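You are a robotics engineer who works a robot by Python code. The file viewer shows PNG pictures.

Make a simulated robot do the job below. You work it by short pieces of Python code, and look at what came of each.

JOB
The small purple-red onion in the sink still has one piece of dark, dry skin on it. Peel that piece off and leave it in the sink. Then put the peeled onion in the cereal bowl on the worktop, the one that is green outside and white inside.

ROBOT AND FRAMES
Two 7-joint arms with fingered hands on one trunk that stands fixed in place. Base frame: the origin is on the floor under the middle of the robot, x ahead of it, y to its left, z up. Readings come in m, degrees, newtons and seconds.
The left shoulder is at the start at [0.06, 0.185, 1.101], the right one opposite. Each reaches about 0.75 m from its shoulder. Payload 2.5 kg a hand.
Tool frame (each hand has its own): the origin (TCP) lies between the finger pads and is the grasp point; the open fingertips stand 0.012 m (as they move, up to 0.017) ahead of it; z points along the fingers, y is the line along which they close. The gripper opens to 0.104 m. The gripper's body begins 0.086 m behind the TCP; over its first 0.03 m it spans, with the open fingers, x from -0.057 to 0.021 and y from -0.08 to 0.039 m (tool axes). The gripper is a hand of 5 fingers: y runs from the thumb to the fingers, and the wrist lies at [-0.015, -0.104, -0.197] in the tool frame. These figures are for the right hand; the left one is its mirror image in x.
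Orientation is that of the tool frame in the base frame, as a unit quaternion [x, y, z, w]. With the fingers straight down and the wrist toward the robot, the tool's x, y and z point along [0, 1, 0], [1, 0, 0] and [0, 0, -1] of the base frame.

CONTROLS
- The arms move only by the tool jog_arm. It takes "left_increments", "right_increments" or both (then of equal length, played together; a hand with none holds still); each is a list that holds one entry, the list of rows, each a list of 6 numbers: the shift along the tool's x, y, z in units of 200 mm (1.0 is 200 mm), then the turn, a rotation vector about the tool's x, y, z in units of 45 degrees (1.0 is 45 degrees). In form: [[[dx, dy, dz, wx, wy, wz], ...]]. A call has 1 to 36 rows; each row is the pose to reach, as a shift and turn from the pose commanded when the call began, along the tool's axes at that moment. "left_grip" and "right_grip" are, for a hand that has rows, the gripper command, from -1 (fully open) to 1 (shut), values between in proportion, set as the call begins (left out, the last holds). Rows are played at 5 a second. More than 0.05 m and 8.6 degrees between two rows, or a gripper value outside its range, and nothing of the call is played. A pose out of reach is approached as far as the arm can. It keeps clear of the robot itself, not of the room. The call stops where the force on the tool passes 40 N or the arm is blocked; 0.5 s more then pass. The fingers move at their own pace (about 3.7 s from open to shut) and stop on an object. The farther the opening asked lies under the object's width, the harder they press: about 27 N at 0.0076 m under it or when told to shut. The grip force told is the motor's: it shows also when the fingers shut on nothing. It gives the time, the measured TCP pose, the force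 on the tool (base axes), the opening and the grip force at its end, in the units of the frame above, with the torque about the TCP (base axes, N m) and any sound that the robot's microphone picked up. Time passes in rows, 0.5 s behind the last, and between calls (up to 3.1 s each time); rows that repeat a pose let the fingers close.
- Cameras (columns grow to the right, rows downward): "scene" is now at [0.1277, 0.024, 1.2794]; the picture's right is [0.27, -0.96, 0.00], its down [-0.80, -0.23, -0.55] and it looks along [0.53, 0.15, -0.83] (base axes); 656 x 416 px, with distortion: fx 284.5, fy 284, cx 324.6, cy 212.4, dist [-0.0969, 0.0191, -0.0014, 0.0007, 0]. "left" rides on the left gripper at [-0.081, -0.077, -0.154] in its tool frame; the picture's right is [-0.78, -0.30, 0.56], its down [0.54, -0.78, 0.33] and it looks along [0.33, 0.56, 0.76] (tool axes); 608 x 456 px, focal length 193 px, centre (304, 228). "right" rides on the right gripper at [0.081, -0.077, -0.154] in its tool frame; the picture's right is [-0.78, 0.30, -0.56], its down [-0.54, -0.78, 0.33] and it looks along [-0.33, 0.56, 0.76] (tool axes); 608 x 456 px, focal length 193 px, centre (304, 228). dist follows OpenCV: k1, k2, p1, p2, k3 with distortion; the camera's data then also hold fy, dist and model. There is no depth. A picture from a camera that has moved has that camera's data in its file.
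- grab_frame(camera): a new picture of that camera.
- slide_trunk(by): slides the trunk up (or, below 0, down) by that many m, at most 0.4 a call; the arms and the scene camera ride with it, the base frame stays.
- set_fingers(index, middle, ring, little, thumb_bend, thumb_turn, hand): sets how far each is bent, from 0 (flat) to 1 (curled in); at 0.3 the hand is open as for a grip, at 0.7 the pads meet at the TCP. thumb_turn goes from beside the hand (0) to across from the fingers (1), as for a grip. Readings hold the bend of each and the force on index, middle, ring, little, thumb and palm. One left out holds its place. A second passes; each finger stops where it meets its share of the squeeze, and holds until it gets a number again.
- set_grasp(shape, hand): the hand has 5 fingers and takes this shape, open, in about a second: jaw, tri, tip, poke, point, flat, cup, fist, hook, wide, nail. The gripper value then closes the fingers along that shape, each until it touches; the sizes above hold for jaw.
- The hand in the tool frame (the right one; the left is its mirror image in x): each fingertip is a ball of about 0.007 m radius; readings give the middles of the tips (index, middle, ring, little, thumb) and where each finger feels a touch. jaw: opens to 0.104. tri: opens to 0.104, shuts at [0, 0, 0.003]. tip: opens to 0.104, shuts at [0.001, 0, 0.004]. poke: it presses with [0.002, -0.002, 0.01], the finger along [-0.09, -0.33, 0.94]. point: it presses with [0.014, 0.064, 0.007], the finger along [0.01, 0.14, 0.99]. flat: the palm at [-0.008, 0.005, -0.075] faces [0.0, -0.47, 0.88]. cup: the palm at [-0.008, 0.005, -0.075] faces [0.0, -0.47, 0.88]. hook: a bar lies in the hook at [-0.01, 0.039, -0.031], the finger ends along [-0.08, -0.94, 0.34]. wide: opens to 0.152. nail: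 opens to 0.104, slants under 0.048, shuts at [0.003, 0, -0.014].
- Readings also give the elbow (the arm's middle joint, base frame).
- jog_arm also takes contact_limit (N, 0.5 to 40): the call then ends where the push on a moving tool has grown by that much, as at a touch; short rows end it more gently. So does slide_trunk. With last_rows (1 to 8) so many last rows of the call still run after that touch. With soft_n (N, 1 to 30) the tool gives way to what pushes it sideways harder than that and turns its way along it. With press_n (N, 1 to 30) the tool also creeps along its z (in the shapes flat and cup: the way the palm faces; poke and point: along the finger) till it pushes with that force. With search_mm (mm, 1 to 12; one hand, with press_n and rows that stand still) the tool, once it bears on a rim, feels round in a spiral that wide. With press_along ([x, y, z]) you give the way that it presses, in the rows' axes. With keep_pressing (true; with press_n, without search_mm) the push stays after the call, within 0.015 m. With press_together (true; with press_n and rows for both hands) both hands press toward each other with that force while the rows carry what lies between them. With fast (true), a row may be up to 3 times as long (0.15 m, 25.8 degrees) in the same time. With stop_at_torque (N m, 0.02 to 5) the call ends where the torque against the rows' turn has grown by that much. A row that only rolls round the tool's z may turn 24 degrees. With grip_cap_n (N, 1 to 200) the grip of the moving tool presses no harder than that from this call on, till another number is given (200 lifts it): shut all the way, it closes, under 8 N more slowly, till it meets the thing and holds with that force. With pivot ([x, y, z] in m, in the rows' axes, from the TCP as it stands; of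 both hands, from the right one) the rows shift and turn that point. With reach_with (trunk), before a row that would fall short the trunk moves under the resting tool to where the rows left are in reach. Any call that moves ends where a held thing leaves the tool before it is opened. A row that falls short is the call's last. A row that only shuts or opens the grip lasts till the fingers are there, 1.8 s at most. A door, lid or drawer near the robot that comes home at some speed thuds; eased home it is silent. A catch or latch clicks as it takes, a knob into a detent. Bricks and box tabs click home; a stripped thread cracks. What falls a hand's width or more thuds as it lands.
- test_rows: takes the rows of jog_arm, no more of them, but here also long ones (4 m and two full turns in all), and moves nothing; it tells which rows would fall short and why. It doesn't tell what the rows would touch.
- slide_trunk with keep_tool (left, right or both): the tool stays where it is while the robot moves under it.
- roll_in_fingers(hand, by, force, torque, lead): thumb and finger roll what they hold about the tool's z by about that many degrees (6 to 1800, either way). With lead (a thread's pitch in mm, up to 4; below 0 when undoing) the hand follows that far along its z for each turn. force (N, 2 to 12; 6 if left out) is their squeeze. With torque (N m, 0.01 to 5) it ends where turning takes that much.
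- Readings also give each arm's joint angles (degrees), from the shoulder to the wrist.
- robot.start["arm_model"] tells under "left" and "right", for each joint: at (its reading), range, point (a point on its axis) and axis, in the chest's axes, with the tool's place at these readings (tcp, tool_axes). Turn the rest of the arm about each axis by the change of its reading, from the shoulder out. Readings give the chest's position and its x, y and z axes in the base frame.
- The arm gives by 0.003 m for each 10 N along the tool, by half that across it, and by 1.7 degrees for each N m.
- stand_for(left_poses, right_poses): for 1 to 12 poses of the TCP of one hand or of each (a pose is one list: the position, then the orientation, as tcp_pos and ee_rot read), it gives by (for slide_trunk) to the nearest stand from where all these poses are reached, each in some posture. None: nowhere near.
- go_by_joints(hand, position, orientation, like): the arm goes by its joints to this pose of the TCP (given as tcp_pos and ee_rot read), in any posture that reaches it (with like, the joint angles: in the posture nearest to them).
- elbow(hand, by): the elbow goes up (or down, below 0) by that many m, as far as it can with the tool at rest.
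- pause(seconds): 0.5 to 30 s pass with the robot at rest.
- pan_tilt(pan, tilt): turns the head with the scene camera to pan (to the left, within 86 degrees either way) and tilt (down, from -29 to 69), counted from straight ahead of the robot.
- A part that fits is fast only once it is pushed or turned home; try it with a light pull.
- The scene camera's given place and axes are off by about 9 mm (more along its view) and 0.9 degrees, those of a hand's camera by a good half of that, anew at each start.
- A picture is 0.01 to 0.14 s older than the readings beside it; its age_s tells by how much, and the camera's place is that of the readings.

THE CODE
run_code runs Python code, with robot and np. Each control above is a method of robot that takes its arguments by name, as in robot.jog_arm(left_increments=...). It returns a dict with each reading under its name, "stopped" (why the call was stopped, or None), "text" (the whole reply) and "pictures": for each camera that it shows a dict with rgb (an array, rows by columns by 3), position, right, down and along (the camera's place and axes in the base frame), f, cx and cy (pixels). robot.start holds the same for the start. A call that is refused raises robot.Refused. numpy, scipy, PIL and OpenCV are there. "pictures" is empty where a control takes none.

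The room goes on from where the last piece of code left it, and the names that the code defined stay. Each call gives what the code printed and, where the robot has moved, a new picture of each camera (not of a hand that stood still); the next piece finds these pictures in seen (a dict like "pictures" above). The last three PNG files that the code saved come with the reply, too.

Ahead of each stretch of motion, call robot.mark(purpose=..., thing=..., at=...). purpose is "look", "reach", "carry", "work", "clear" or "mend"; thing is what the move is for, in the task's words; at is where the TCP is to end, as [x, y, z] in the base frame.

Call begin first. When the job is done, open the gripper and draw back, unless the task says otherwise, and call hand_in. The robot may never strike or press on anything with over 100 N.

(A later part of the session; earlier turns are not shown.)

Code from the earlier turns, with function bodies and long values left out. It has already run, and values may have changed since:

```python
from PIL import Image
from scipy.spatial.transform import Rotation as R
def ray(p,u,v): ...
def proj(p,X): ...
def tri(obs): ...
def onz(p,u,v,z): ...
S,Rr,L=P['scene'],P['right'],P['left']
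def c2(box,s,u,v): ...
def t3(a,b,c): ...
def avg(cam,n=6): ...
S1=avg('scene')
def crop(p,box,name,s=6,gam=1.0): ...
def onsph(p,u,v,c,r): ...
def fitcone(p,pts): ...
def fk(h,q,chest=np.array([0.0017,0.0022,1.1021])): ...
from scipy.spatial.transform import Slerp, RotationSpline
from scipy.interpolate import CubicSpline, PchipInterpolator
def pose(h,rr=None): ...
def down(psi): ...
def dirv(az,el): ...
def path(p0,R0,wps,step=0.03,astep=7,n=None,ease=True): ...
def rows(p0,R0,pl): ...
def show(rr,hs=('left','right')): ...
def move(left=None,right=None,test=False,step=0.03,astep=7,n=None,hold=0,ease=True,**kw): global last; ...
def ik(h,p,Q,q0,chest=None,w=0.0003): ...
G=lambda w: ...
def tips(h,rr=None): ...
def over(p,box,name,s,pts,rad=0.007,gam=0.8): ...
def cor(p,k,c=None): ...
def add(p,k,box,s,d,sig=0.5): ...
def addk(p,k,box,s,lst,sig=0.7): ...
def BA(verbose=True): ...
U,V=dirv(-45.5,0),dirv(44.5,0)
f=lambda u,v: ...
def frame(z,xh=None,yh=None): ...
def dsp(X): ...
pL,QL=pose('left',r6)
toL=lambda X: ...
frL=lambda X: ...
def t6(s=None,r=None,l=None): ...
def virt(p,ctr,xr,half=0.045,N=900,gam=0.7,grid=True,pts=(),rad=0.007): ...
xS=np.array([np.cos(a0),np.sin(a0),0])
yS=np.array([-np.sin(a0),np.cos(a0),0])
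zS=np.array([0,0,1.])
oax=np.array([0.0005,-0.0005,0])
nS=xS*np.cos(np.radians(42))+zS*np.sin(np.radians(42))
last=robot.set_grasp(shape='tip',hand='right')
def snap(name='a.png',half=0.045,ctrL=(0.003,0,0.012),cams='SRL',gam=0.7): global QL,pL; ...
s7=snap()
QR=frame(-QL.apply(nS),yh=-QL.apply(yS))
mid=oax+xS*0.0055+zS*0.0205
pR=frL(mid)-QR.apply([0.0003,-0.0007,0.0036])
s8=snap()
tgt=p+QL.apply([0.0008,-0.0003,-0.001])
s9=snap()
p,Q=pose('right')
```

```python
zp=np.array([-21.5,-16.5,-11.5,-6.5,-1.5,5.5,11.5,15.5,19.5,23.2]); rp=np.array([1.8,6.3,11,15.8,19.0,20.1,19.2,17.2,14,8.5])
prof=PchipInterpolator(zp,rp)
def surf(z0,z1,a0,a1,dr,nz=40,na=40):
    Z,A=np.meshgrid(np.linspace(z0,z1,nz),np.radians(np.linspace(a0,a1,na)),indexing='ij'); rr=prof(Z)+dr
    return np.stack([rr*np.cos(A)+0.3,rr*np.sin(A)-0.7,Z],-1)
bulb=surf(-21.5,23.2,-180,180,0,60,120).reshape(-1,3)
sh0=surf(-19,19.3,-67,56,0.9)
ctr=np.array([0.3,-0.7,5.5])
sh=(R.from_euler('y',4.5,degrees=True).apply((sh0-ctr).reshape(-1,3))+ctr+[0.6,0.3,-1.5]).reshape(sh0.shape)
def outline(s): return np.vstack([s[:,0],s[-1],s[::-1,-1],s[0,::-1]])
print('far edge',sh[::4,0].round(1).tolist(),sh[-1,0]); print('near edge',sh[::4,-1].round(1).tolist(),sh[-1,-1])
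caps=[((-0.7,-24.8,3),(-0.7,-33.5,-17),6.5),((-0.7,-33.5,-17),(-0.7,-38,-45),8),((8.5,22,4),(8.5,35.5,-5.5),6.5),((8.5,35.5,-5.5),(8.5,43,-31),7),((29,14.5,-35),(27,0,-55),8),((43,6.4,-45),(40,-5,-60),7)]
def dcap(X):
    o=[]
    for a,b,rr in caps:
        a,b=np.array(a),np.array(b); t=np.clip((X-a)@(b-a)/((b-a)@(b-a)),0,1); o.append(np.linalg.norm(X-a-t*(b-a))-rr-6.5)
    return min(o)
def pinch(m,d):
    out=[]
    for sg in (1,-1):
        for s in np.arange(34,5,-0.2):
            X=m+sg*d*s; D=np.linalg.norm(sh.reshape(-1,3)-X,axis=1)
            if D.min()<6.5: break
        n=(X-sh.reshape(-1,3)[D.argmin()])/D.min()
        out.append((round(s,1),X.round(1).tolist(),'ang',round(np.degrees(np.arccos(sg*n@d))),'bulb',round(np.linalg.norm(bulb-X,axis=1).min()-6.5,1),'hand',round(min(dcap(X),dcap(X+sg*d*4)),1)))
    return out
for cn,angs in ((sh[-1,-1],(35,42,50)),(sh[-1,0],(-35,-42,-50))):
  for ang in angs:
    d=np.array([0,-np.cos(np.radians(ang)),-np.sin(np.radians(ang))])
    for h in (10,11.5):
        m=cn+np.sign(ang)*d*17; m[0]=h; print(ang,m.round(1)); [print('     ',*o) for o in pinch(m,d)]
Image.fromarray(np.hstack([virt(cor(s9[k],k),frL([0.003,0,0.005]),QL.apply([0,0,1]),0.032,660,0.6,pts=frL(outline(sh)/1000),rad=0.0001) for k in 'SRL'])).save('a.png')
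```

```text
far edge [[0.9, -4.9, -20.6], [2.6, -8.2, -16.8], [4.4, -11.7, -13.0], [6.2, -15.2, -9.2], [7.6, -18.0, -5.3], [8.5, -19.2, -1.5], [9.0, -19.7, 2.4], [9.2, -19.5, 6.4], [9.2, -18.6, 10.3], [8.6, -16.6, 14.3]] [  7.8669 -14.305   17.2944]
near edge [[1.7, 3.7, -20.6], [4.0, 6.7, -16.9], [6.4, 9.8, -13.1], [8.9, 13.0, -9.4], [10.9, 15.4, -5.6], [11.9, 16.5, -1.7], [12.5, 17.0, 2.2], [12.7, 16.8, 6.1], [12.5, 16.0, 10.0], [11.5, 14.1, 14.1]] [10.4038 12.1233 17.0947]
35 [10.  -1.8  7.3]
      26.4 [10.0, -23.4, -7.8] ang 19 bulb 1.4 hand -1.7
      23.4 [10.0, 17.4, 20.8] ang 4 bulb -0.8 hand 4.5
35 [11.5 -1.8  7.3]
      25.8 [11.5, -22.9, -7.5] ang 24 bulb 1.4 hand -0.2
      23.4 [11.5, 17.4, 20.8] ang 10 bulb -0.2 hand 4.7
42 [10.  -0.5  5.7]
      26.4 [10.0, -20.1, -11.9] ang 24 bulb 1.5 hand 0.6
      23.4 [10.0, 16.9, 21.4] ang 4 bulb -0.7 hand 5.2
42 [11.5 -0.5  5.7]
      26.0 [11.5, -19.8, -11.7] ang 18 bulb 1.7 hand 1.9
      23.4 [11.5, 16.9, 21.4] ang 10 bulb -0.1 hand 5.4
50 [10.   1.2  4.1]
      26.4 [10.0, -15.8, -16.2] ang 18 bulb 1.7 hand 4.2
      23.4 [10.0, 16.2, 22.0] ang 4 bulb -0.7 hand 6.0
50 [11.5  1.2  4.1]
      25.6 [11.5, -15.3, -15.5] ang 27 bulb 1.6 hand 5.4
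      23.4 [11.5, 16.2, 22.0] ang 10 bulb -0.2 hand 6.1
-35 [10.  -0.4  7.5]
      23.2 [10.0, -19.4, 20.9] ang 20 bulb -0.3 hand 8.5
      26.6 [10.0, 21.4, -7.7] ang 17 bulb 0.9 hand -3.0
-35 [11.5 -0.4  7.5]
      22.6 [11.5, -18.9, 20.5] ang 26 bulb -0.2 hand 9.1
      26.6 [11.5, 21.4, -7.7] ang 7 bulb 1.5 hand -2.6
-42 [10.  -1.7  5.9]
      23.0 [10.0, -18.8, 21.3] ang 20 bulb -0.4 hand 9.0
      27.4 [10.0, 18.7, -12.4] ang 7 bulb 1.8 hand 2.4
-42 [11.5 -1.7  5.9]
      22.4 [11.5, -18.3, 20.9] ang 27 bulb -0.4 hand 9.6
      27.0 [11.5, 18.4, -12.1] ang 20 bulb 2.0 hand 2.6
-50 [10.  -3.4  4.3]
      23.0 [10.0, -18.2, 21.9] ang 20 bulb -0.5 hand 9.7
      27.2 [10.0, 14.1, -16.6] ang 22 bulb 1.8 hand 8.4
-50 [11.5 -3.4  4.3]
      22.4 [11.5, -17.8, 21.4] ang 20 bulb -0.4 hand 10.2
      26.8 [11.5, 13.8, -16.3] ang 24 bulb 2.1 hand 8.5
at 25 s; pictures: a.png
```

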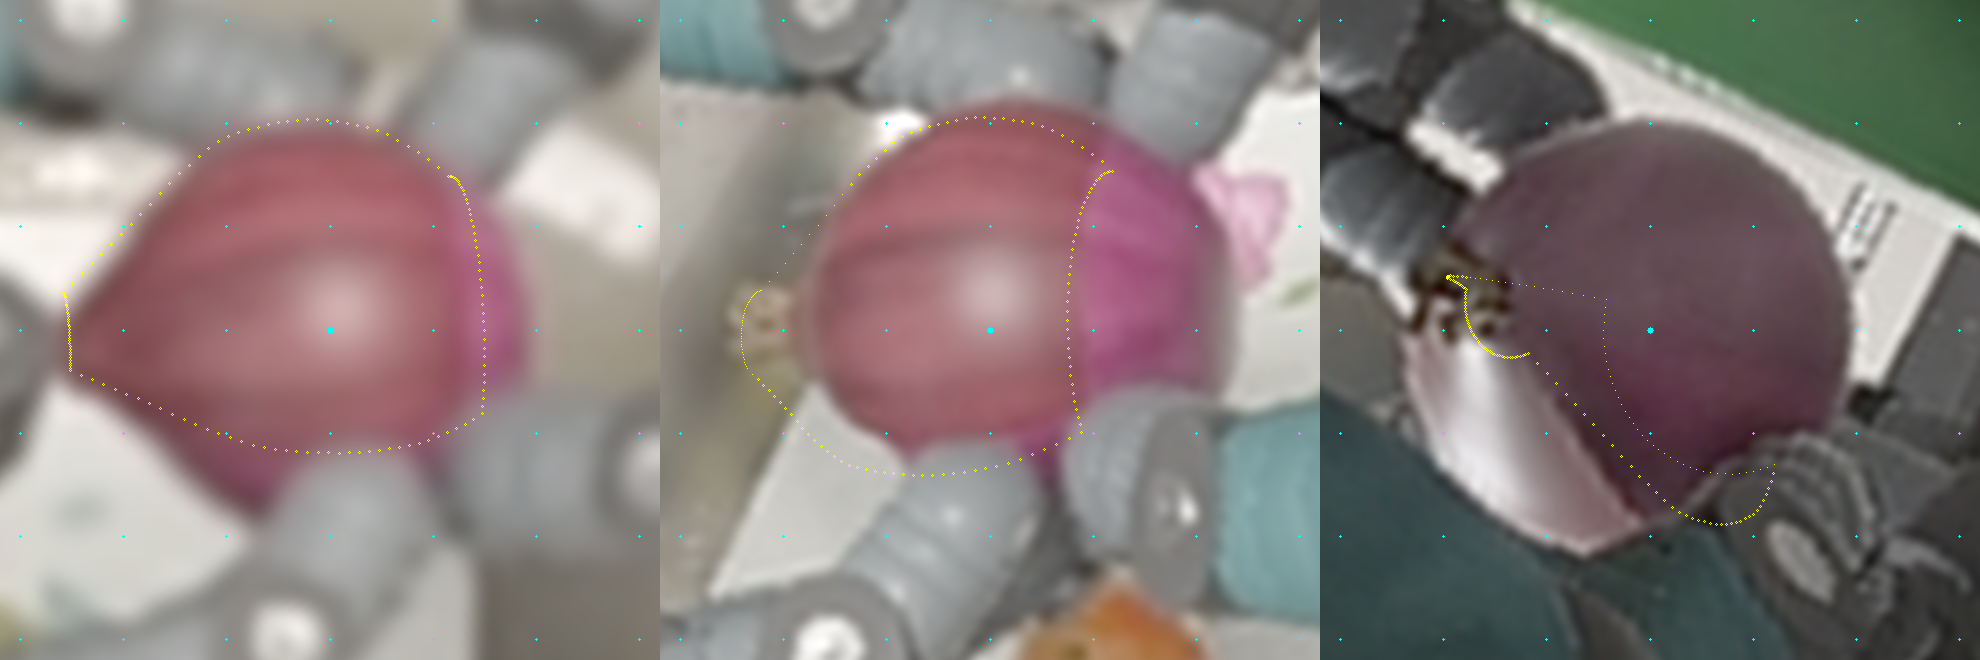

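```python
dL=np.array([-0.03,-np.cos(np.radians(44)),-np.sin(np.radians(44))]); dL/=np.linalg.norm(dL)
eL=np.array([0,-np.sin(np.radians(44)),np.cos(np.radians(44))])
upL=np.array([1.,0,0]); upL-=dL*(upL@dL)
nL=upL*np.cos(np.radians(8))+eL*np.sin(np.radians(8))
QD=frame(-QL.apply(nL),yh=QL.apply(dL))
off=np.array([0.0003,-0.0005,0.0036])
p0,Q0=pose('right'); Qm=Slerp([0,1],R.concatenate([Q0,QD]))
W=lambda m,Q:(frL(np.array(m)/1000)-Q.apply(off),Q)
wpR=[W([17,-1.5,20],Qm(0.2)),W([25,-1,12],Qm(0.65)),W([21,-0.8,4.5],QD)]
q=np.array(last['right_joint angles'])
pl=path(p0,Q0,wpR,0.02,7)
for p,Q in pl:
    q,e=ik('right',p,Q,q); pts=fk('right',q)[2]; B=toL(p+Q.apply([[0,0.029,0.004],[0,-0.030,0.003],[0,0.042,-0.006]]))*1000
    print(q.round(0),round(e,3),'el',pts[3],'wr',pts[5],[round(dcap(b),1) for b in B],[round(np.linalg.norm(sh.reshape(-1,3)-b,axis=1).min()-6.5,1) for b in B[:2]])
t=move(right=wpR,test=True)
print(QD.as_matrix())
for pp in ([0.365,0.32,0.80],[0.365,0.32,0.77],[0.365,0.32,0.745],[0.35,0.31,0.76]):
    pp=np.array(pp)
    for dz in (0,-0.08):
        qq,e=ik('right',pp,QD,q,np.array(last['chest position'])+[0,0,dz]); wr=pp+QD.apply([-0.015,-0.104,-0.197]); cam=pp+QD.apply([0.081,-0.077,-0.154]); print(pp,dz,round(pp@U,3),round(pp@V,3),qq.round(0),round(e,3),'wr',wr,round(wr@V,3),'cam',cam,round(cam@V,3))
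for qx in [(565,660),(568,780),(550,818),(330,625),(270,800)]:
    X=onz(cor(S1,'S'),*c2((130,0),3,*qx),0.715); print('plate',X,round(X@U,3),round(X@V,3))
for qx in [(672,265),(620,183),(560,660)]:
    X=onz(cor(L,'L'),*c2((300,210),7,*qx),0.715); print('plate',X,round(X@U,3),round(X@V,3))
```

```text
[  69.   -1.  -72.   76.  -78.   39. -169.] 0.0 el [ 0.3138 -0.1601  1.0128] wr [0.41   0.0731 1.0549] [np.float64(5.8), np.float64(6.7), np.float64(19.8)] [np.float64(7.4), np.float64(9.9)]
[  69.   -3.  -69.   75.  -80.   43. -172.] 0.0 el [ 0.313  -0.1544  1.0122] wr [0.4119 0.0753 1.066 ] [np.float64(7.6), np.float64(9.9), np.float64(21.4)] [np.float64(7.6), np.float64(11.6)]
[  66.   -5.  -63.   77.  -90.   50. -172.] 0.056 el [ 0.3078 -0.1442  1.0025] wr [0.4064 0.0788 1.0801] [np.float64(8.9), np.float64(12.2), np.float64(22.6)] [np.float64(8.5), np.float64(12.7)]
[  70.   -4.  -67.   79.  -90.   48. -172.] 0.123 el [ 0.3145 -0.1475  1.0196] wr [0.3966 0.083  1.0943] [np.float64(10.1), np.float64(13.8), np.float64(23.6)] [np.float64(9.0), np.float64(13.7)]
[  75.   -3.  -71.   81.  -90.   46. -172.] 0.186 el [ 0.3205 -0.1506  1.0394] wr [0.3848 0.0877 1.1069] [np.float64(11.6), np.float64(14.8), np.float64(24.1)] [np.float64(9.1), np.float64(14.4)]
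[  80.   -3.  -76.   84.  -90.   43. -172.] 0.246 el [ 0.3251 -0.1529  1.061 ] wr [0.3719 0.0924 1.1164] [np.float64(12.3), np.float64(15.2), np.float64(23.4)] [np.float64(8.8), np.float64(14.6)]
[  85.   -2.  -81.   86.  -90.   39. -172.] 0.3 el [ 0.3277 -0.154   1.0838] wr [0.3592 0.0969 1.1226] [np.float64(12.0), np.float64(15.2), np.float64(21.1)] [np.float64(8.2), np.float64(14.1)]
[  91.   -3.  -86.   87.  -90.   35. -172.] 0.343 el [ 0.3282 -0.153   1.1066] wr [0.3476 0.1014 1.1264] [np.float64(11.4), np.float64(14.5), np.float64(19.1)] [np.float64(7.7), np.float64(12.8)]
[  95.   -3.  -90.   89.  -90.   31. -172.] 0.373 el [ 0.3267 -0.1504  1.1274] wr [0.3379 0.1052 1.1279] [np.float64(10.3), np.float64(13.5), np.float64(17.3)] [np.float64(7.6), np.float64(11.2)]
[  99.   -4.  -94.   90.  -90.   28. -172.] 0.393 el [ 0.3241 -0.1471  1.1443] wr [0.3306 0.1081 1.128 ] [np.float64(8.8), np.float64(12.5), np.float64(15.4)] [np.float64(7.7), np.float64(9.5)]
10 right hand would fall short: row 3, 4, 5, 6, 7, 8, 9, 10 (row 3: joint 7 at its end (1 is at the shoulder); short by 0.002 m and 4.0 degrees; another posture of the arm reaches the last pose; with reach_with the robot looks for a place from which the rows are in reach)
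right fingertips at the last pose, as now bent (base frame): [[0.339, 0.299, 0.985], [0.355, 0.26, 1.031], [0.372, 0.259, 1.037], [0.383, 0.258, 1.042], [0.344, 0.263, 0.973]]
[[-0.9879 -0.1386 -0.0699]
 [-0.1539  0.9333  0.3244]
 [ 0.0203  0.3313 -0.9433]]
[0.365 0.32  0.8  ] 0 0.028 0.485 [  85.  -23. -129.   52. -164.  -23.  -99.] 0.198 wr [0.408  0.1613 0.9511] 0.404 cam [0.3064 0.1857 0.9214] 0.349
[0.365 0.32  0.8  ] -0.08 0.028 0.485 [  96.  -16. -114.   75.  -90.    8. -172.] 0.467 wr [0.408  0.1613 0.9511] 0.404 cam [0.3064 0.1857 0.9214] 0.349
[0.365 0.32  0.77 ] 0 0.028 0.485 [  80.  -23. -129.   49. -164.  -22. -103.] 0.238 wr [0.408  0.1613 0.9211] 0.404 cam [0.3064 0.1857 0.8914] 0.349
[0.365 0.32  0.77 ] -0.08 0.028 0.485 [  94.  -18. -120.   73.  -90.    3. -172.] 0.461 wr [0.408  0.1613 0.9211] 0.404 cam [0.3064 0.1857 0.8914] 0.349
[0.365 0.32  0.745] 0 0.028 0.485 [  75.  -23. -129.   46. -164.  -22. -107.] 0.279 wr [0.408  0.1613 0.8961] 0.404 cam [0.3064 0.1857 0.8664] 0.349
[0.365 0.32  0.745] -0.08 0.028 0.485 [  90.  -23. -128.   54. -164.  -23.  -95.] 0.17 wr [0.408  0.1613 0.8961] 0.404 cam [0.3064 0.1857 0.8664] 0.349
[0.35 0.31 0.76] 0 0.024 0.467 [  79.  -23. -130.   50. -164.  -21. -103.] 0.151 wr [0.393  0.1513 0.9111] 0.386 cam [0.2914 0.1757 0.8814] 0.331
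[0.35 0.31 0.76] -0.08 0.024 0.467 [  94.  -17. -121.   75.  -90.    2. -172.] 0.388 wr [0.393  0.1513 0.9111] 0.386 cam [0.2914 0.1757 0.8814] 0.331
plate [0.5044 0.4203 0.715 ] 0.054 0.654
plate [0.4097 0.3277 0.715 ] 0.053 0.522
plate [0.3738 0.3134 0.715 ] 0.038 0.486
plate [0.3827 0.6156 0.715 ] -0.171 0.704
plate [0.2305 0.4884 0.715 ] -0.187 0.507
plate [0.3446 0.3044 0.715 ] 0.024 0.459
plate [0.3869 0.3035 0.715 ] 0.055 0.489
plate [0.2261 0.4232 0.715 ] -0.143 0.458
at 25 s; pictures: scene
```

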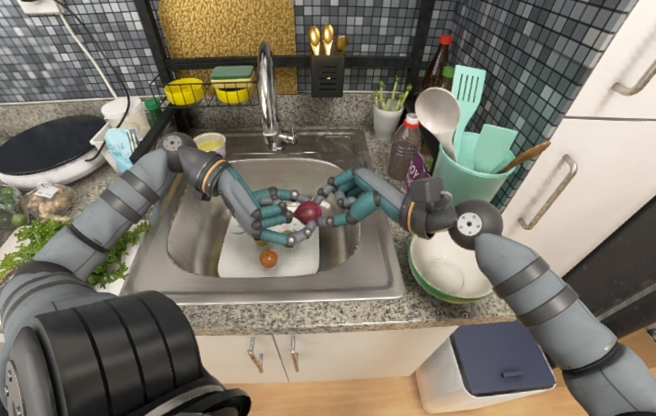

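```python
A=np.radians(44)
dL=np.array([-0.02,-np.cos(A),np.sin(A)]); dL/=np.linalg.norm(dL)
eL=np.array([0,np.sin(A),np.cos(A)])
upL=np.array([1.,0,0]); upL-=dL*(upL@dL)
for tilt in (15,25):
    nL=upL*np.cos(np.radians(tilt))+eL*np.sin(np.radians(tilt))
    QD=frame(-QL.apply(nL),yh=QL.apply(dL))
    p0,Q0=pose('right'); Qm=Slerp([0,1],R.concatenate([Q0,QD]))
    wpR=[W([20,-1.5,21],Qm(0.12)),W([28,-1.5,13],Qm(0.6)),W([22,-2.2,5.0],QD)]
    q=np.array(last['right_joint angles'])
    for p,Q in path(p0,Q0,wpR,0.02,7)+[W([11,-1.2,4.0],QD)]:
        q,e=ik('right',p,Q,q); pts=fk('right',q)[2]; B=toL(p+Q.apply([[0,0.029,0.004],[0,-0.030,0.003],[0,-0.038,-0.017]]))*1000
        print(q.round(0),round(e,3),'el',pts[3],'wr',pts[5],np.round([dcap(b) for b in B],1),np.round([np.linalg.norm(sh.reshape(-1,3)-b,axis=1).min()-6.5 for b in B[:2]],1))
    t=move(right=wpR,test=True)
    print(QD.as_matrix())
for uv in ((0.025,0.50),(0.0,0.49)):
  for z in (0.75,0.78):
    pp=uv[0]*U+uv[1]*V+[0,0,z]
    for psi in (75,90,105):
        for tl in (15,25):
            Q=down(psi)*R.from_euler('x',-tl,degrees=True)
            qq,e=ik('right',pp,Q,q); wr=pp+Q.apply([-0.015,-0.104,-0.197]); cam=pp+Q.apply([0.081,-0.077,-0.154]); print(pp,psi,tl,qq.round(0),round(e,3),'wr',wr,round(wr@V,3),'cam z v',cam[2].round(3),round(cam@V,3))
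```

```text
[  72.    2.  -76.   82.  -85.   33. -152.] 0.0 el [ 0.3179 -0.1742  1.0221] wr [0.3951 0.0667 1.0601] [12.1  7.6 28.9] [10.5 10.7]
[  74.    3.  -78.   88.  -99.   33. -134.] 0.0 el [ 0.321  -0.1802  1.0322] wr [0.3776 0.0661 1.0719] [16.5  8.8 30.2] [13.8 11.5]
[  74.    3.  -76.   93. -115.   38. -117.] 0.0 el [ 0.3206 -0.1792  1.0312] wr [0.356  0.0688 1.0832] [19.1  9.  30.2] [15.6 11.6]
[  73.    1.  -75.   97. -128.   46. -103.] 0.0 el [ 0.3198 -0.1728  1.0291] wr [0.3322 0.0743 1.0941] [20.6  9.5 30.1] [16. 12.]
[  73.   -1.  -75.  101. -136.   55.  -93.] 0.0 el [ 0.3195 -0.162   1.0304] wr [0.3084 0.0829 1.1035] [21.5  9.7 29.4] [15.6 12.2]
[  74.   -4.  -75.  102. -142.   64.  -85.] 0.0 el [ 0.319  -0.1479  1.0348] wr [0.2866 0.0942 1.111 ] [21.7  9.3 27.8] [14.8 11.6]
[  76.   -7.  -76.  103. -146.   72.  -79.] 0.0 el [ 0.3176 -0.1313  1.0408] wr [0.2677 0.1078 1.1169] [21.   9.  23.8] [13.6 10.2]
[  77.  -11.  -77.  102. -148.   78.  -74.] 0.0 el [ 0.3149 -0.115   1.0466] wr [0.2523 0.1217 1.1209] [19.7  9.1 17.4] [11.9  8.8]
[  78.  -14.  -77.  100. -149.   83.  -71.] 0.0 el [ 0.3118 -0.1015  1.0511] wr [0.2411 0.1335 1.1232] [18.3  6.8 12.2] [10.3  8. ]
[  77.  -14.  -79.   99. -150.   82.  -71.] 0.0 el [ 0.3101 -0.0995  1.0461] wr [0.2404 0.1374 1.1128] [11.2  4.4  8.5] [4.5 4. ]
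9 every row is in reach
right fingertips at the last pose, as now bent (base frame): [[0.362, 0.284, 0.982], [0.341, 0.239, 1.02], [0.342, 0.222, 1.016], [0.343, 0.21, 1.015], [0.325, 0.278, 0.979]]
[[-0.1805  0.9836 -0.0024]
 [ 0.7918  0.1468  0.5929]
 [ 0.5835  0.1052 -0.8053]]
[  71.    2.  -76.   83.  -86.   33. -152.] 0.0 el [ 0.3174 -0.1759  1.0205] wr [0.3943 0.0651 1.0587] [13.1  8.1 29.4] [11.2 11.1]
[  72.    4.  -77.   89. -101.   32. -132.] 0.0 el [ 0.3189 -0.1824  1.0249] wr [0.3751 0.0636 1.0674] [17.4  8.5 29.9] [14.5 11.2]
[  70.    3.  -74.   95. -120.   38. -114.] 0.0 el [ 0.3156 -0.181   1.0147] wr [0.3512 0.0649 1.0757] [20.   8.7 29.6] [16.1 11.4]
[  68.    2.  -72.  100. -134.   47. -100.] 0.0 el [ 0.3117 -0.1738  1.0044] wr [0.3254 0.0692 1.0832] [21.4  9.1 28.9] [16.2 11.8]
[  66.   -1.  -72.  104. -144.   56.  -90.] 0.0 el [ 0.3085 -0.1626  0.9984] wr [0.3006 0.0765 1.0891] [22.   9.  27.3] [15.5 11.6]
[  65.   -4.  -72.  106. -151.   65.  -82.] 0.0 el [ 0.3059 -0.1479  0.9964] wr [0.2786 0.0871 1.0936] [21.5  8.7 24.7] [14.1 10.3]
[  65.   -7.  -73.  106. -156.   72.  -77.] 0.0 el [ 0.3032 -0.1326  0.9967] wr [0.2605 0.099  1.0967] [19.9  8.8 20.1] [12.2  8.8]
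[  65.  -10.  -74.  106. -159.   78.  -73.] 0.0 el [ 0.3005 -0.1197  0.9977] wr [0.2473 0.1094 1.0983] [18.3  6.8 14.5] [10.3  7.9]
[  64.  -10.  -75.  105. -161.   76.  -72.] 0.0 el [ 0.298  -0.1185  0.9928] wr [0.2466 0.1133 1.088 ] [11.2  4.4  9.2] [4.5 4. ]
8 every row is in reach
right fingertips at the last pose, as now bent (base frame): [[0.362, 0.284, 0.982], [0.343, 0.233, 1.012], [0.344, 0.217, 1.006], [0.345, 0.205, 1.002], [0.325, 0.277, 0.978]]
[[-0.1774  0.9836 -0.0337]
 [ 0.6768  0.1468  0.7214]
 [ 0.7145  0.1052 -0.6917]]
[0.3741 0.3326 0.75  ] 75 15 [  61.  -23.  -98.   49. -120.   23. -172.] 0.079 wr [0.3494 0.1825 0.9134] 0.377 cam z v 0.879 0.36
[0.3741 0.3326 0.75  ] 75 25 [  67.  -23. -117.   50. -164.    4. -110.] 0.001 wr [0.3427 0.1573 0.8846] 0.355 cam z v 0.857 0.343
[0.3741 0.3326 0.75  ] 90 15 [  74.  -23. -119.   55. -103.    9. -172.] 0.367 wr [0.3891 0.1812 0.9134] 0.405 cam z v 0.879 0.362
[0.3741 0.3326 0.75  ] 90 25 [  70.  -23. -123.   44. -164.  -15. -111.] 0.157 wr [0.3891 0.1551 0.8846] 0.386 cam z v 0.857 0.348
[0.3741 0.3326 0.75  ] 105 15 [  78.  -23. -130.   47. -164.  -23. -110.] 0.518 wr [0.4278 0.1902 0.9134] 0.438 cam z v 0.879 0.373
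[0.3741 0.3326 0.75  ] 105 25 [  72.  -23. -126.   40. -164.  -29. -114.] 0.387 wr [0.4346 0.165  0.8846] 0.426 cam z v 0.857 0.363
[0.3741 0.3326 0.78  ] 75 15 [  65.  -23.  -96.   52. -117.   27. -172.] 0.025 wr [0.3494 0.1825 0.9434] 0.377 cam z v 0.909 0.36
[0.3741 0.3326 0.78  ] 75 25 [  74.  -22. -118.   57. -164.    7. -103.] 0.001 wr [0.3427 0.1573 0.9146] 0.355 cam z v 0.887 0.343
[0.3741 0.3326 0.78  ] 90 15 [  79.  -23. -118.   58.  -98.   10. -172.] 0.333 wr [0.3891 0.1812 0.9434] 0.405 cam z v 0.909 0.362
[0.3741 0.3326 0.78  ] 90 25 [  76.  -23. -123.   48. -164.  -15. -105.] 0.105 wr [0.3891 0.1551 0.9146] 0.386 cam z v 0.887 0.348
[0.3741 0.3326 0.78  ] 105 15 [  83.  -23. -130.   50. -164.  -24. -105.] 0.473 wr [0.4278 0.1902 0.9434] 0.438 cam z v 0.909 0.373
[0.3741 0.3326 0.78  ] 105 25 [  76.  -23. -126.   42. -164.  -30. -110.] 0.325 wr [0.4346 0.165  0.9146] 0.426 cam z v 0.887 0.363
[0.3495 0.3434 0.75  ] 75 15 [  54.  -23.  -90.   53. -132.   29. -172.] 0.091 wr [0.3248 0.1933 0.9134] 0.367 cam z v 0.879 0.35
[0.3495 0.3434 0.75  ] 75 25 [  64.  -23. -113.   54. -162.   10. -118.] 0.002 wr [0.318  0.1681 0.8846] 0.345 cam z v 0.857 0.333
[0.3495 0.3434 0.75  ] 90 15 [  70.  -23. -113.   56. -109.   13. -172.] 0.318 wr [0.3645 0.192  0.9134] 0.395 cam z v 0.879 0.352
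[0.3495 0.3434 0.75  ] 90 25 [  69.  -23. -121.   49. -164.  -10. -113.] 0.158 wr [0.3645 0.1659 0.8846] 0.376 cam z v 0.857 0.338
[0.3495 0.3434 0.75  ] 105 15 [  77.  -23. -128.   52. -164.  -18. -111.] 0.526 wr [0.4032 0.201  0.9134] 0.428 cam z v 0.879 0.363
[0.3495 0.3434 0.75  ] 105 25 [  71.  -23. -125.   44. -164.  -25. -116.] 0.377 wr [0.4099 0.1759 0.8846] 0.416 cam z v 0.857 0.353
[0.3495 0.3434 0.78  ] 75 15 [  59.  -23.  -90.   57. -130.   32. -168.] 0.051 wr [0.3248 0.1933 0.9434] 0.367 cam z v 0.909 0.35
[0.3495 0.3434 0.78  ] 75 25 [  72.  -23. -116.   60. -164.   12. -106.] 0.001 wr [0.318  0.1681 0.9146] 0.345 cam z v 0.887 0.333
[0.3495 0.3434 0.78  ] 90 15 [  75.  -23. -112.   59. -104.   15. -172.] 0.277 wr [0.3645 0.192  0.9434] 0.395 cam z v 0.909 0.352
[0.3495 0.3434 0.78  ] 90 25 [  75.  -23. -121.   53. -164.   -9. -107.] 0.113 wr [0.3645 0.1659 0.9146] 0.376 cam z v 0.887 0.338
[0.3495 0.3434 0.78  ] 105 15 [  82.  -23. -128.   55. -164.  -19. -107.] 0.486 wr [0.4032 0.201  0.9434] 0.428 cam z v 0.909 0.363
[0.3495 0.3434 0.78  ] 105 25 [  76.  -23. -125.   47. -164.  -25. -111.] 0.32 wr [0.4099 0.1759 0.9146] 0.416 cam z v 0.887 0.353
at 25 s; pictures: scene
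```

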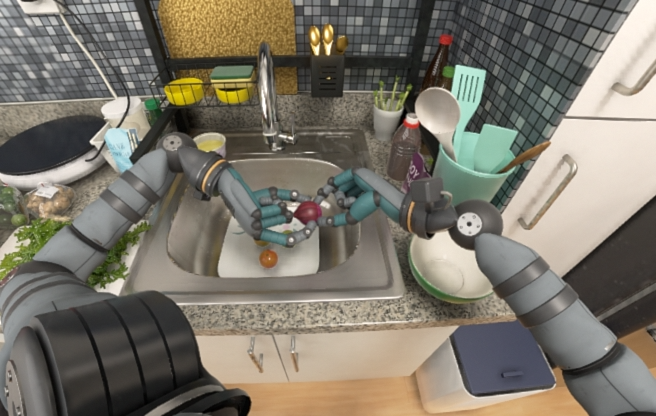

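```python
tilt=22
nL=upL*np.cos(np.radians(tilt))+eL*np.sin(np.radians(tilt))
QD=frame(-QL.apply(nL),yh=QL.apply(dL))
p0,Q0=pose('right'); Qm=Slerp([0,1],R.concatenate([Q0,QD]))
st=[W([7.3,-1.3,20.3],Q0),W([7.5,-1.3,21.3],Q0),W([9,-1.3,22],Q0)]
pl=st+path(*st[-1],[W([20,-1.5,21],Qm(0.12)),W([27,-1.5,13],Qm(0.6)),W([19,-0.6,4.0],QD)],0.02,7)
robot.mark(purpose="reach",thing="loosened dry skin",at=[float(x) for x in W([11.5,-0.6,4.0],QD)[0]])
last=robot.jog_arm(right_increments=[rows(p0,Q0,pl)],right_grip=G(0.045)); show(last)
s10=snap(half=0.04,ctrL=(0.008,0,0.004))
```

```text
t 28.1 stopped None {}
left {'tcp_pos': [0.3388, 0.2898, 0.9608], 'ee_rot': [0.679, -0.351, 0.639, 0.084], 'contact_force': [-0.7, 1.2, -0.6], 'torque': [0.01, 0.01, -0.01], 'grip_width': 0.0315, 'grasp_force': 13.8, 'shape': 'tri', 'bend': [0.58, 0.58, 1.0, 1.0, 0.57, 1.0], 'finger forces': [7.0, 5.7, 0.1, 0.1, 12.6, 0.1], 'fingertips': [[-0.0092, 0.0212, 0.0034], [0.008, 0.0222, 0.0035], [0.0249, -0.0046, -0.0661], [0.0369, -0.0048, -0.0703], [-0.0002, -0.0254, 0.0029]], 'touch': [[-0.0076, 0.0181, 0.0049], [0.0067, 0.0182, 0.0052], None, None, [0.0006, -0.0196, 0.0041]], 'joint angles': [144.3, 122.4, -131.3, 108.1, 135.2, -85.0, -172.4], 'elbow': [-0.0073, 0.4205, 0.988]}
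right {'tcp_pos': [0.3419, 0.279, 0.9802], 'ee_rot': [0.591, 0.717, 0.276, -0.245], 'contact_force': [0.2, -0.6, -0.2], 'torque': [-0.03, -0.04, 0.02], 'grip_width': 0.0439, 'grasp_force': 0.1, 'shape': 'tip', 'bend': [0.52, 0.93, 0.95, 0.96, 0.54, 1.0], 'finger forces': [0.1, 0.0, 0.1, 0.0, 0.0, 0.1], 'fingertips': [[-0.0002, 0.0291, 0.0043], [-0.0093, -0.0039, -0.0472], [-0.0252, -0.0068, -0.0561], [-0.0374, -0.0077, -0.0617], [-0.0004, -0.0312, 0.003]], 'joint angles': [83.6, -8.0, -85.3, 105.2, -149.0, 72.3, -57.5], 'elbow': [0.3194, -0.1273, 1.073]}
right tips in L [[ 17.2 -22.2  24.4]
 [ 19.4  21.7 -16.9]]
at 28 s; pictures: scene, right, a.png
```

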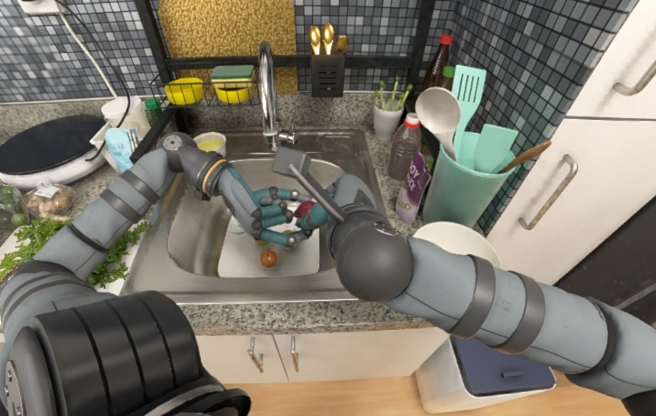

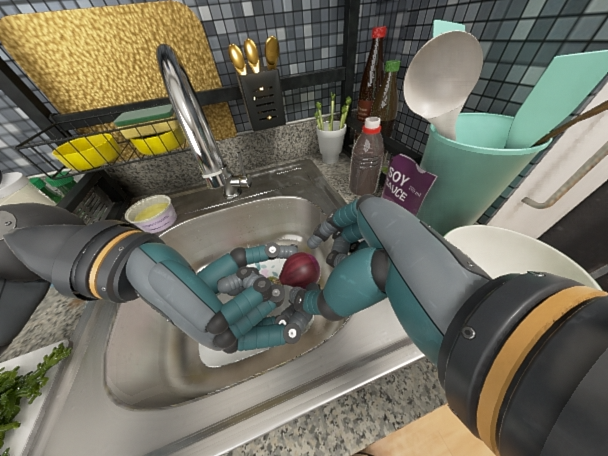

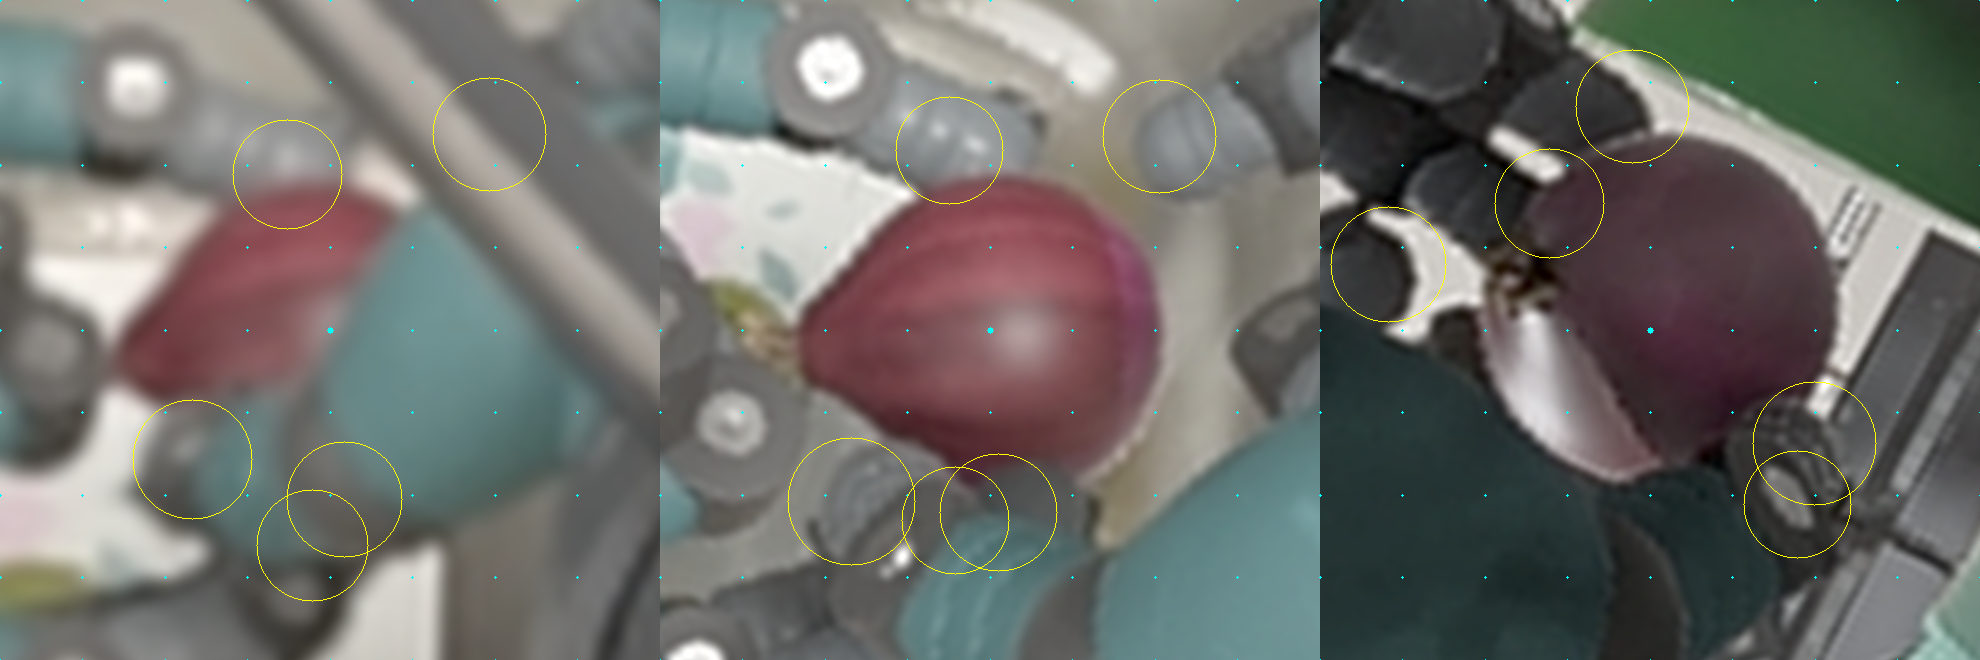

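```python
off=np.array([0.0,-0.0005,0.0036])
tg=W([10.8,-0.8,3.6],QD)
p0,Q0=pose('right')
last=robot.jog_arm(right_increments=[rows(p0,Q0,path(p0,Q0,[tg],n=2))]); show(last,['right'])
print((toL(tips('right')[[0,4]])*1000).round(1))
p0,Q0=pose('right')
if max(last['right_finger forces'])<0.5:
    robot.mark(purpose="work",thing="loosened dry skin",at=[float(x) for x in tg[0]+QL.apply([0.03,0,0])])
    last=robot.jog_arm(right_increments=[rows(p0,Q0,[((tg[0]+p0)/2,Q0)]*7)],right_grip=1,grip_cap_n=3); show(last)
s11=snap(half=0.04,ctrL=(0.008,0,0.004))
p,Q=pose('right')
print([ (toL(p+Q.apply(t))*1000).round(1) for t in last.get('right_touch',[]) if t])
```

```text
t 28.9 stopped None {}
right {'tcp_pos': [0.3424, 0.2827, 0.9729], 'ee_rot': [0.591, 0.717, 0.276, -0.245], 'contact_force': [-0.4, -0.8, -0.2], 'torque': [0.0, -0.01, 0.0], 'grip_width': 0.0439, 'grasp_force': 0.1, 'shape': 'tip', 'bend': [0.52, 0.93, 0.95, 0.96, 0.54, 1.0], 'finger forces': [0.0, 0.1, 0.0, 0.0, 0.0, 0.0], 'fingertips': [[-0.0002, 0.0291, 0.0043], [-0.0093, -0.0039, -0.0472], [-0.0252, -0.0068, -0.0561], [-0.0374, -0.0077, -0.0617], [-0.0004, -0.0312, 0.003]], 'joint angles': [87.5, -8.5, -88.9, 104.1, -147.8, 69.4, -53.3], 'elbow': [0.3253, -0.1234, 1.0869]}
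[[  9.  -22.8  24. ]
 [ 11.3  21.1 -17.4]]
t 30.8 stopped None {}
left {'tcp_pos': [0.3387, 0.2895, 0.9607], 'ee_rot': [0.679, -0.352, 0.638, 0.084], 'contact_force': [-0.2, 0.3, -1.5], 'mean force': [-0.18, 0.0, -1.29], 'torque': [0.04, -0.04, -0.01], 'grip_width': 0.0318, 'grasp_force': 13.5, 'shape': 'tri', 'bend': [0.58, 0.59, 1.0, 1.0, 0.57, 1.0], 'finger forces': [7.6, 5.1, 0.1, 0.0, 11.7, 0.1], 'fingertips': [[-0.0092, 0.0212, 0.0034], [0.008, 0.0222, 0.0035], [0.0249, -0.0046, -0.0661], [0.0369, -0.0048, -0.0703], [-0.0006, -0.0253, 0.0021]], 'touch': [[-0.008, 0.0188, 0.0048], [0.0064, 0.0181, 0.0047], None, None, [-0.0003, -0.02, 0.0043]], 'joint angles': [144.3, 122.3, -131.1, 108.2, 135.3, -85.1, -172.2], 'elbow': [-0.0059, 0.4211, 0.987]}
right {'tcp_pos': [0.342, 0.2825, 0.9729], 'ee_rot': [0.591, 0.718, 0.276, -0.245], 'contact_force': [1.1, 0.6, 1.8], 'mean force': [0.45, 0.0, 0.89], 'torque': [0.02, 0.02, 0.01], 'grip_width': 0.0309, 'grasp_force': 3.0, 'shape': 'tip', 'bend': [0.57, 0.96, 0.99, 0.99, 0.59, 1.0], 'finger forces': [3.5, 0.0, 0.0, 0.1, 3.1, 0.0], 'fingertips': [[-0.0002, 0.0233, 0.0036], [-0.008, -0.004, -0.0522], [-0.0255, -0.0055, -0.06], [-0.0369, -0.0074, -0.0663], [0.0001, -0.0244, 0.0031]], 'touch': [[0.0004, 0.0195, 0.0062], None, None, None, [-0.0012, -0.0169, 0.0055]], 'joint angles': [87.4, -8.4, -88.9, 104.2, -147.8, 69.5, -53.3], 'elbow': [0.3253, -0.1266, 1.0884]}
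right tips in L [[  9.8 -18.4  19.8]
 [ 11.3  15.9 -13.3]]
[array([  7.7, -16.7,  16. ]), array([ 8.5, 10.8, -7.9])]
at 31 s; pictures: scene, right, a.png
```

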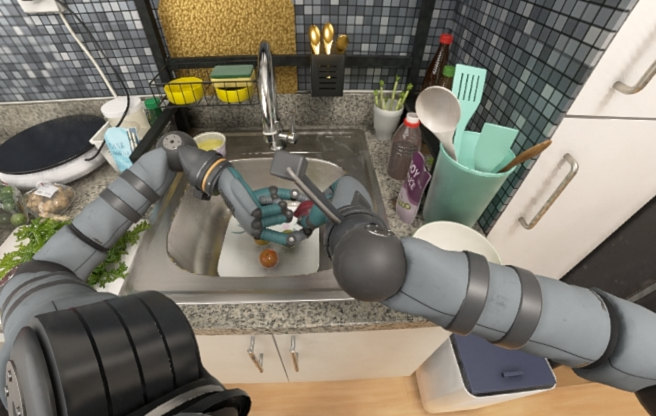

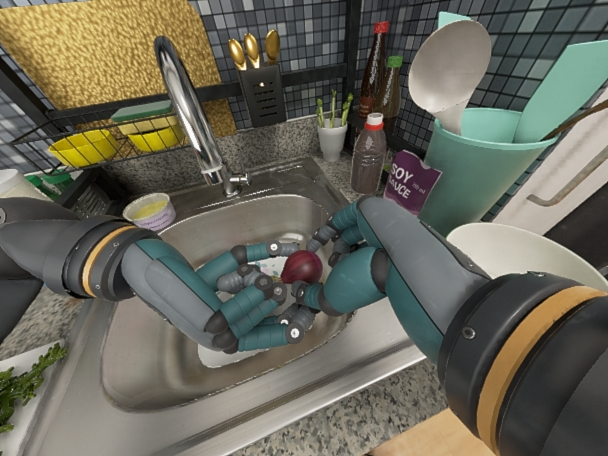

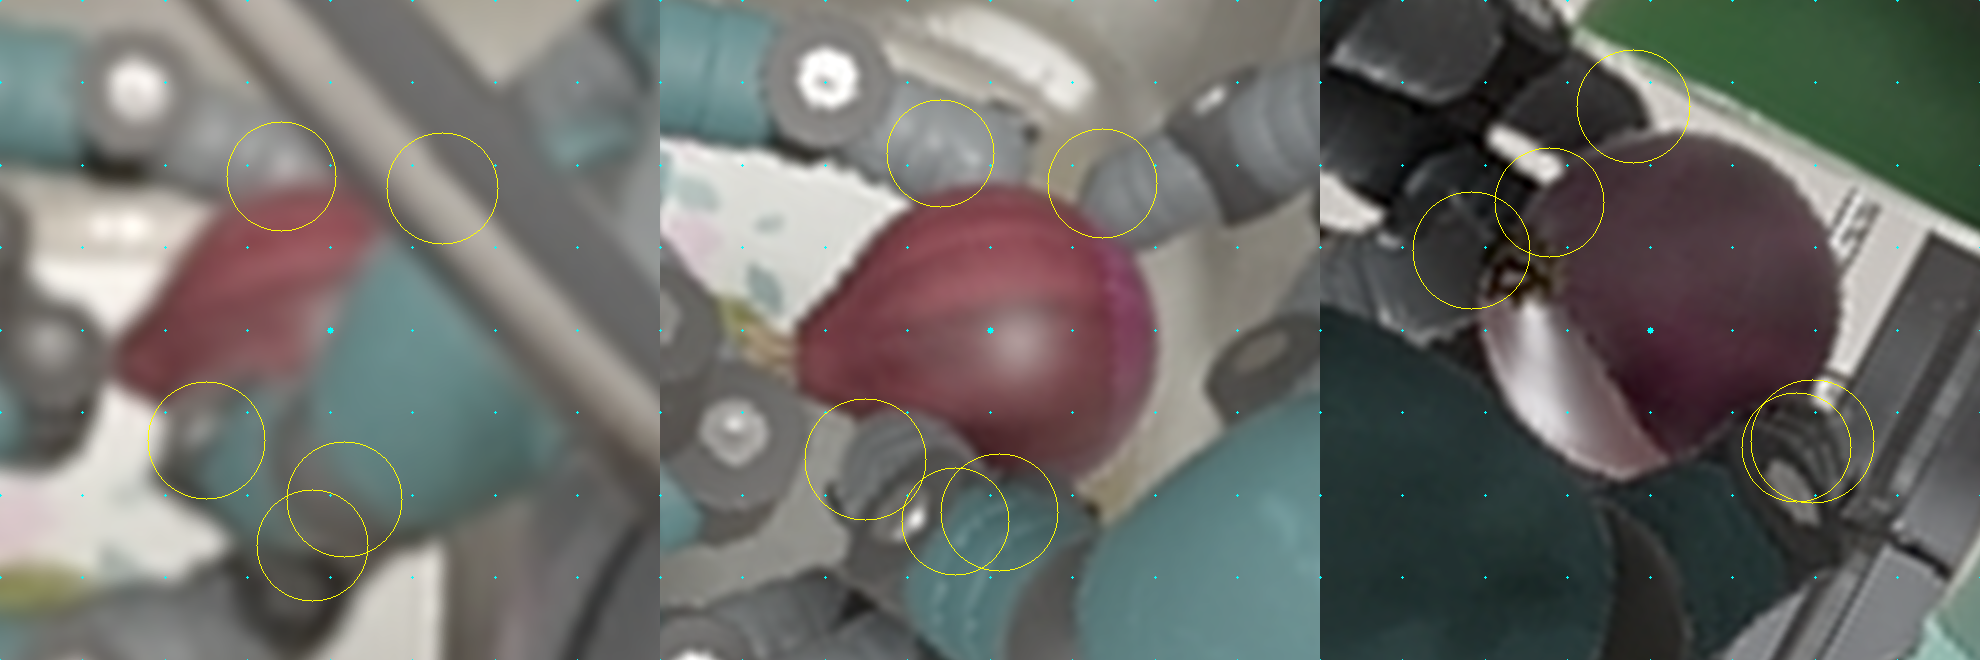

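```python
p0,Q0=pose('right')
pl=[(p0+QL.apply(np.array(d)/1000),Q0) for d in ([2,0,0],[5,0,0],[9,0,0.3],[14,0,1],[20,0,2.5],[27,0,5])]
last=robot.jog_arm(right_increments=[rows(p0,Q0,pl)]); show(last)
s12=snap(half=0.055,ctrL=(0.02,0,0.004))
```

```text
t 32.2 stopped stopped in row 6 (right hand): the held thing left the tool; the commanded pose is now the measured one {}
left {'tcp_pos': [0.339, 0.2896, 0.9611], 'ee_rot': [0.68, -0.351, 0.638, 0.083], 'contact_force': [0.3, -0.1, 0.0], 'torque': [-0.03, -0.03, -0.01], 'grip_width': 0.0318, 'grasp_force': 14.1, 'shape': 'tri', 'bend': [0.58, 0.59, 1.0, 1.0, 0.57, 1.0], 'finger forces': [7.2, 5.0, 0.0, 0.0, 12.1, 0.0], 'fingertips': [[-0.0092, 0.0212, 0.0034], [0.008, 0.0222, 0.0035], [0.0249, -0.0046, -0.0661], [0.0369, -0.0048, -0.0703], [-0.0006, -0.0253, 0.0021]], 'touch': [[-0.0077, 0.0172, 0.0056], [0.0069, 0.0176, 0.0051], None, None, [-0.0003, -0.0201, 0.0033]], 'joint angles': [144.5, 122.4, -131.2, 108.1, 135.2, -85.2, -172.2], 'elbow': [-0.0059, 0.4211, 0.987]}
right {'tcp_pos': [0.3435, 0.2719, 0.992], 'ee_rot': [0.591, 0.717, 0.276, -0.245], 'contact_force': [0.0, -0.5, 0.9], 'torque': [0.02, -0.02, -0.01], 'grip_width': 0.0177, 'grasp_force': 0.1, 'shape': 'tip', 'bend': [0.61, 0.94, 0.95, 0.96, 0.64, 1.0], 'finger forces': [0.1, 0.0, 0.1, 0.0, 0.0, 0.0], 'fingertips': [[0.0009, 0.0184, 0.0035], [-0.0079, -0.0038, -0.0476], [-0.0234, -0.0063, -0.0553], [-0.0375, -0.0079, -0.0621], [0.0006, -0.0159, 0.0029]], 'joint angles': [92.6, -6.3, -88.4, 106.4, -143.3, 68.8, -51.9], 'elbow': [0.326, -0.1351, 1.1138]}
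right tips in L [[ 31.7 -14.6  19.5]
 [ 32.7  10.4  -4. ]]
at 33 s; pictures: scene, right, a.png
```

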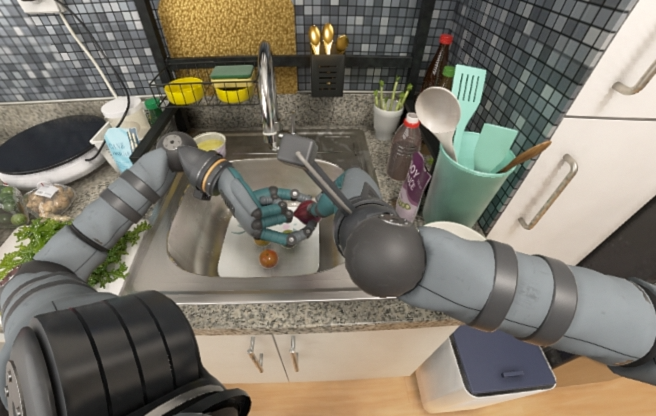

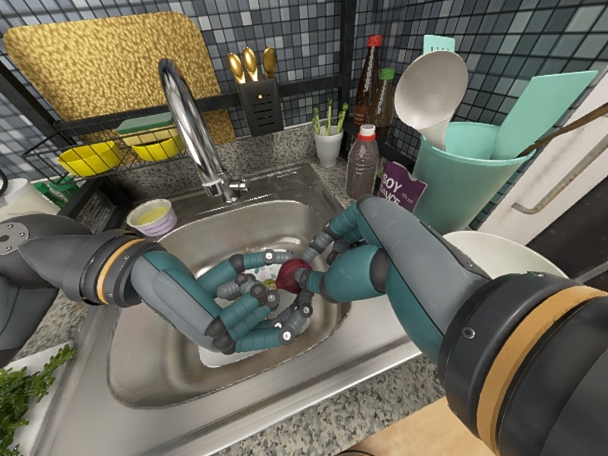

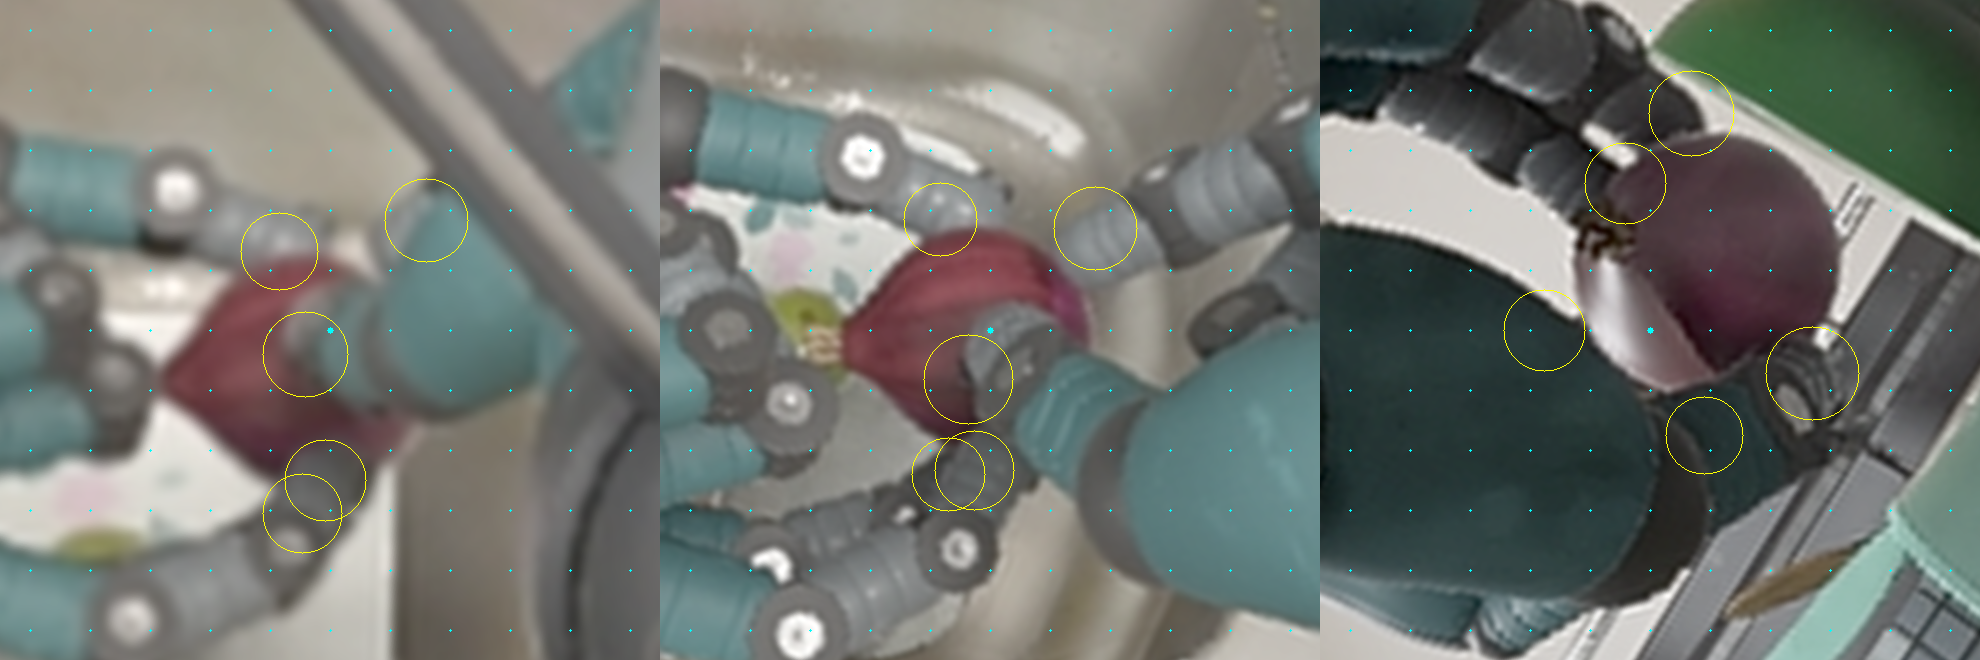

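```python
for k,nm in zip('SRL','abc'):
    ims=[virt(cor(s[k],k),frL([0.005,0,0.002]),QL.apply([0,0,1]),0.032,600,0.55) for s in (s7,s8,s9,s10,s11,s12)]
    Image.fromarray(np.vstack([np.hstack(ims[:3]),np.hstack(ims[3:])])).save(nm+'.png')
```

```text
at 33 s; pictures: a.png, b.png, c.png
```

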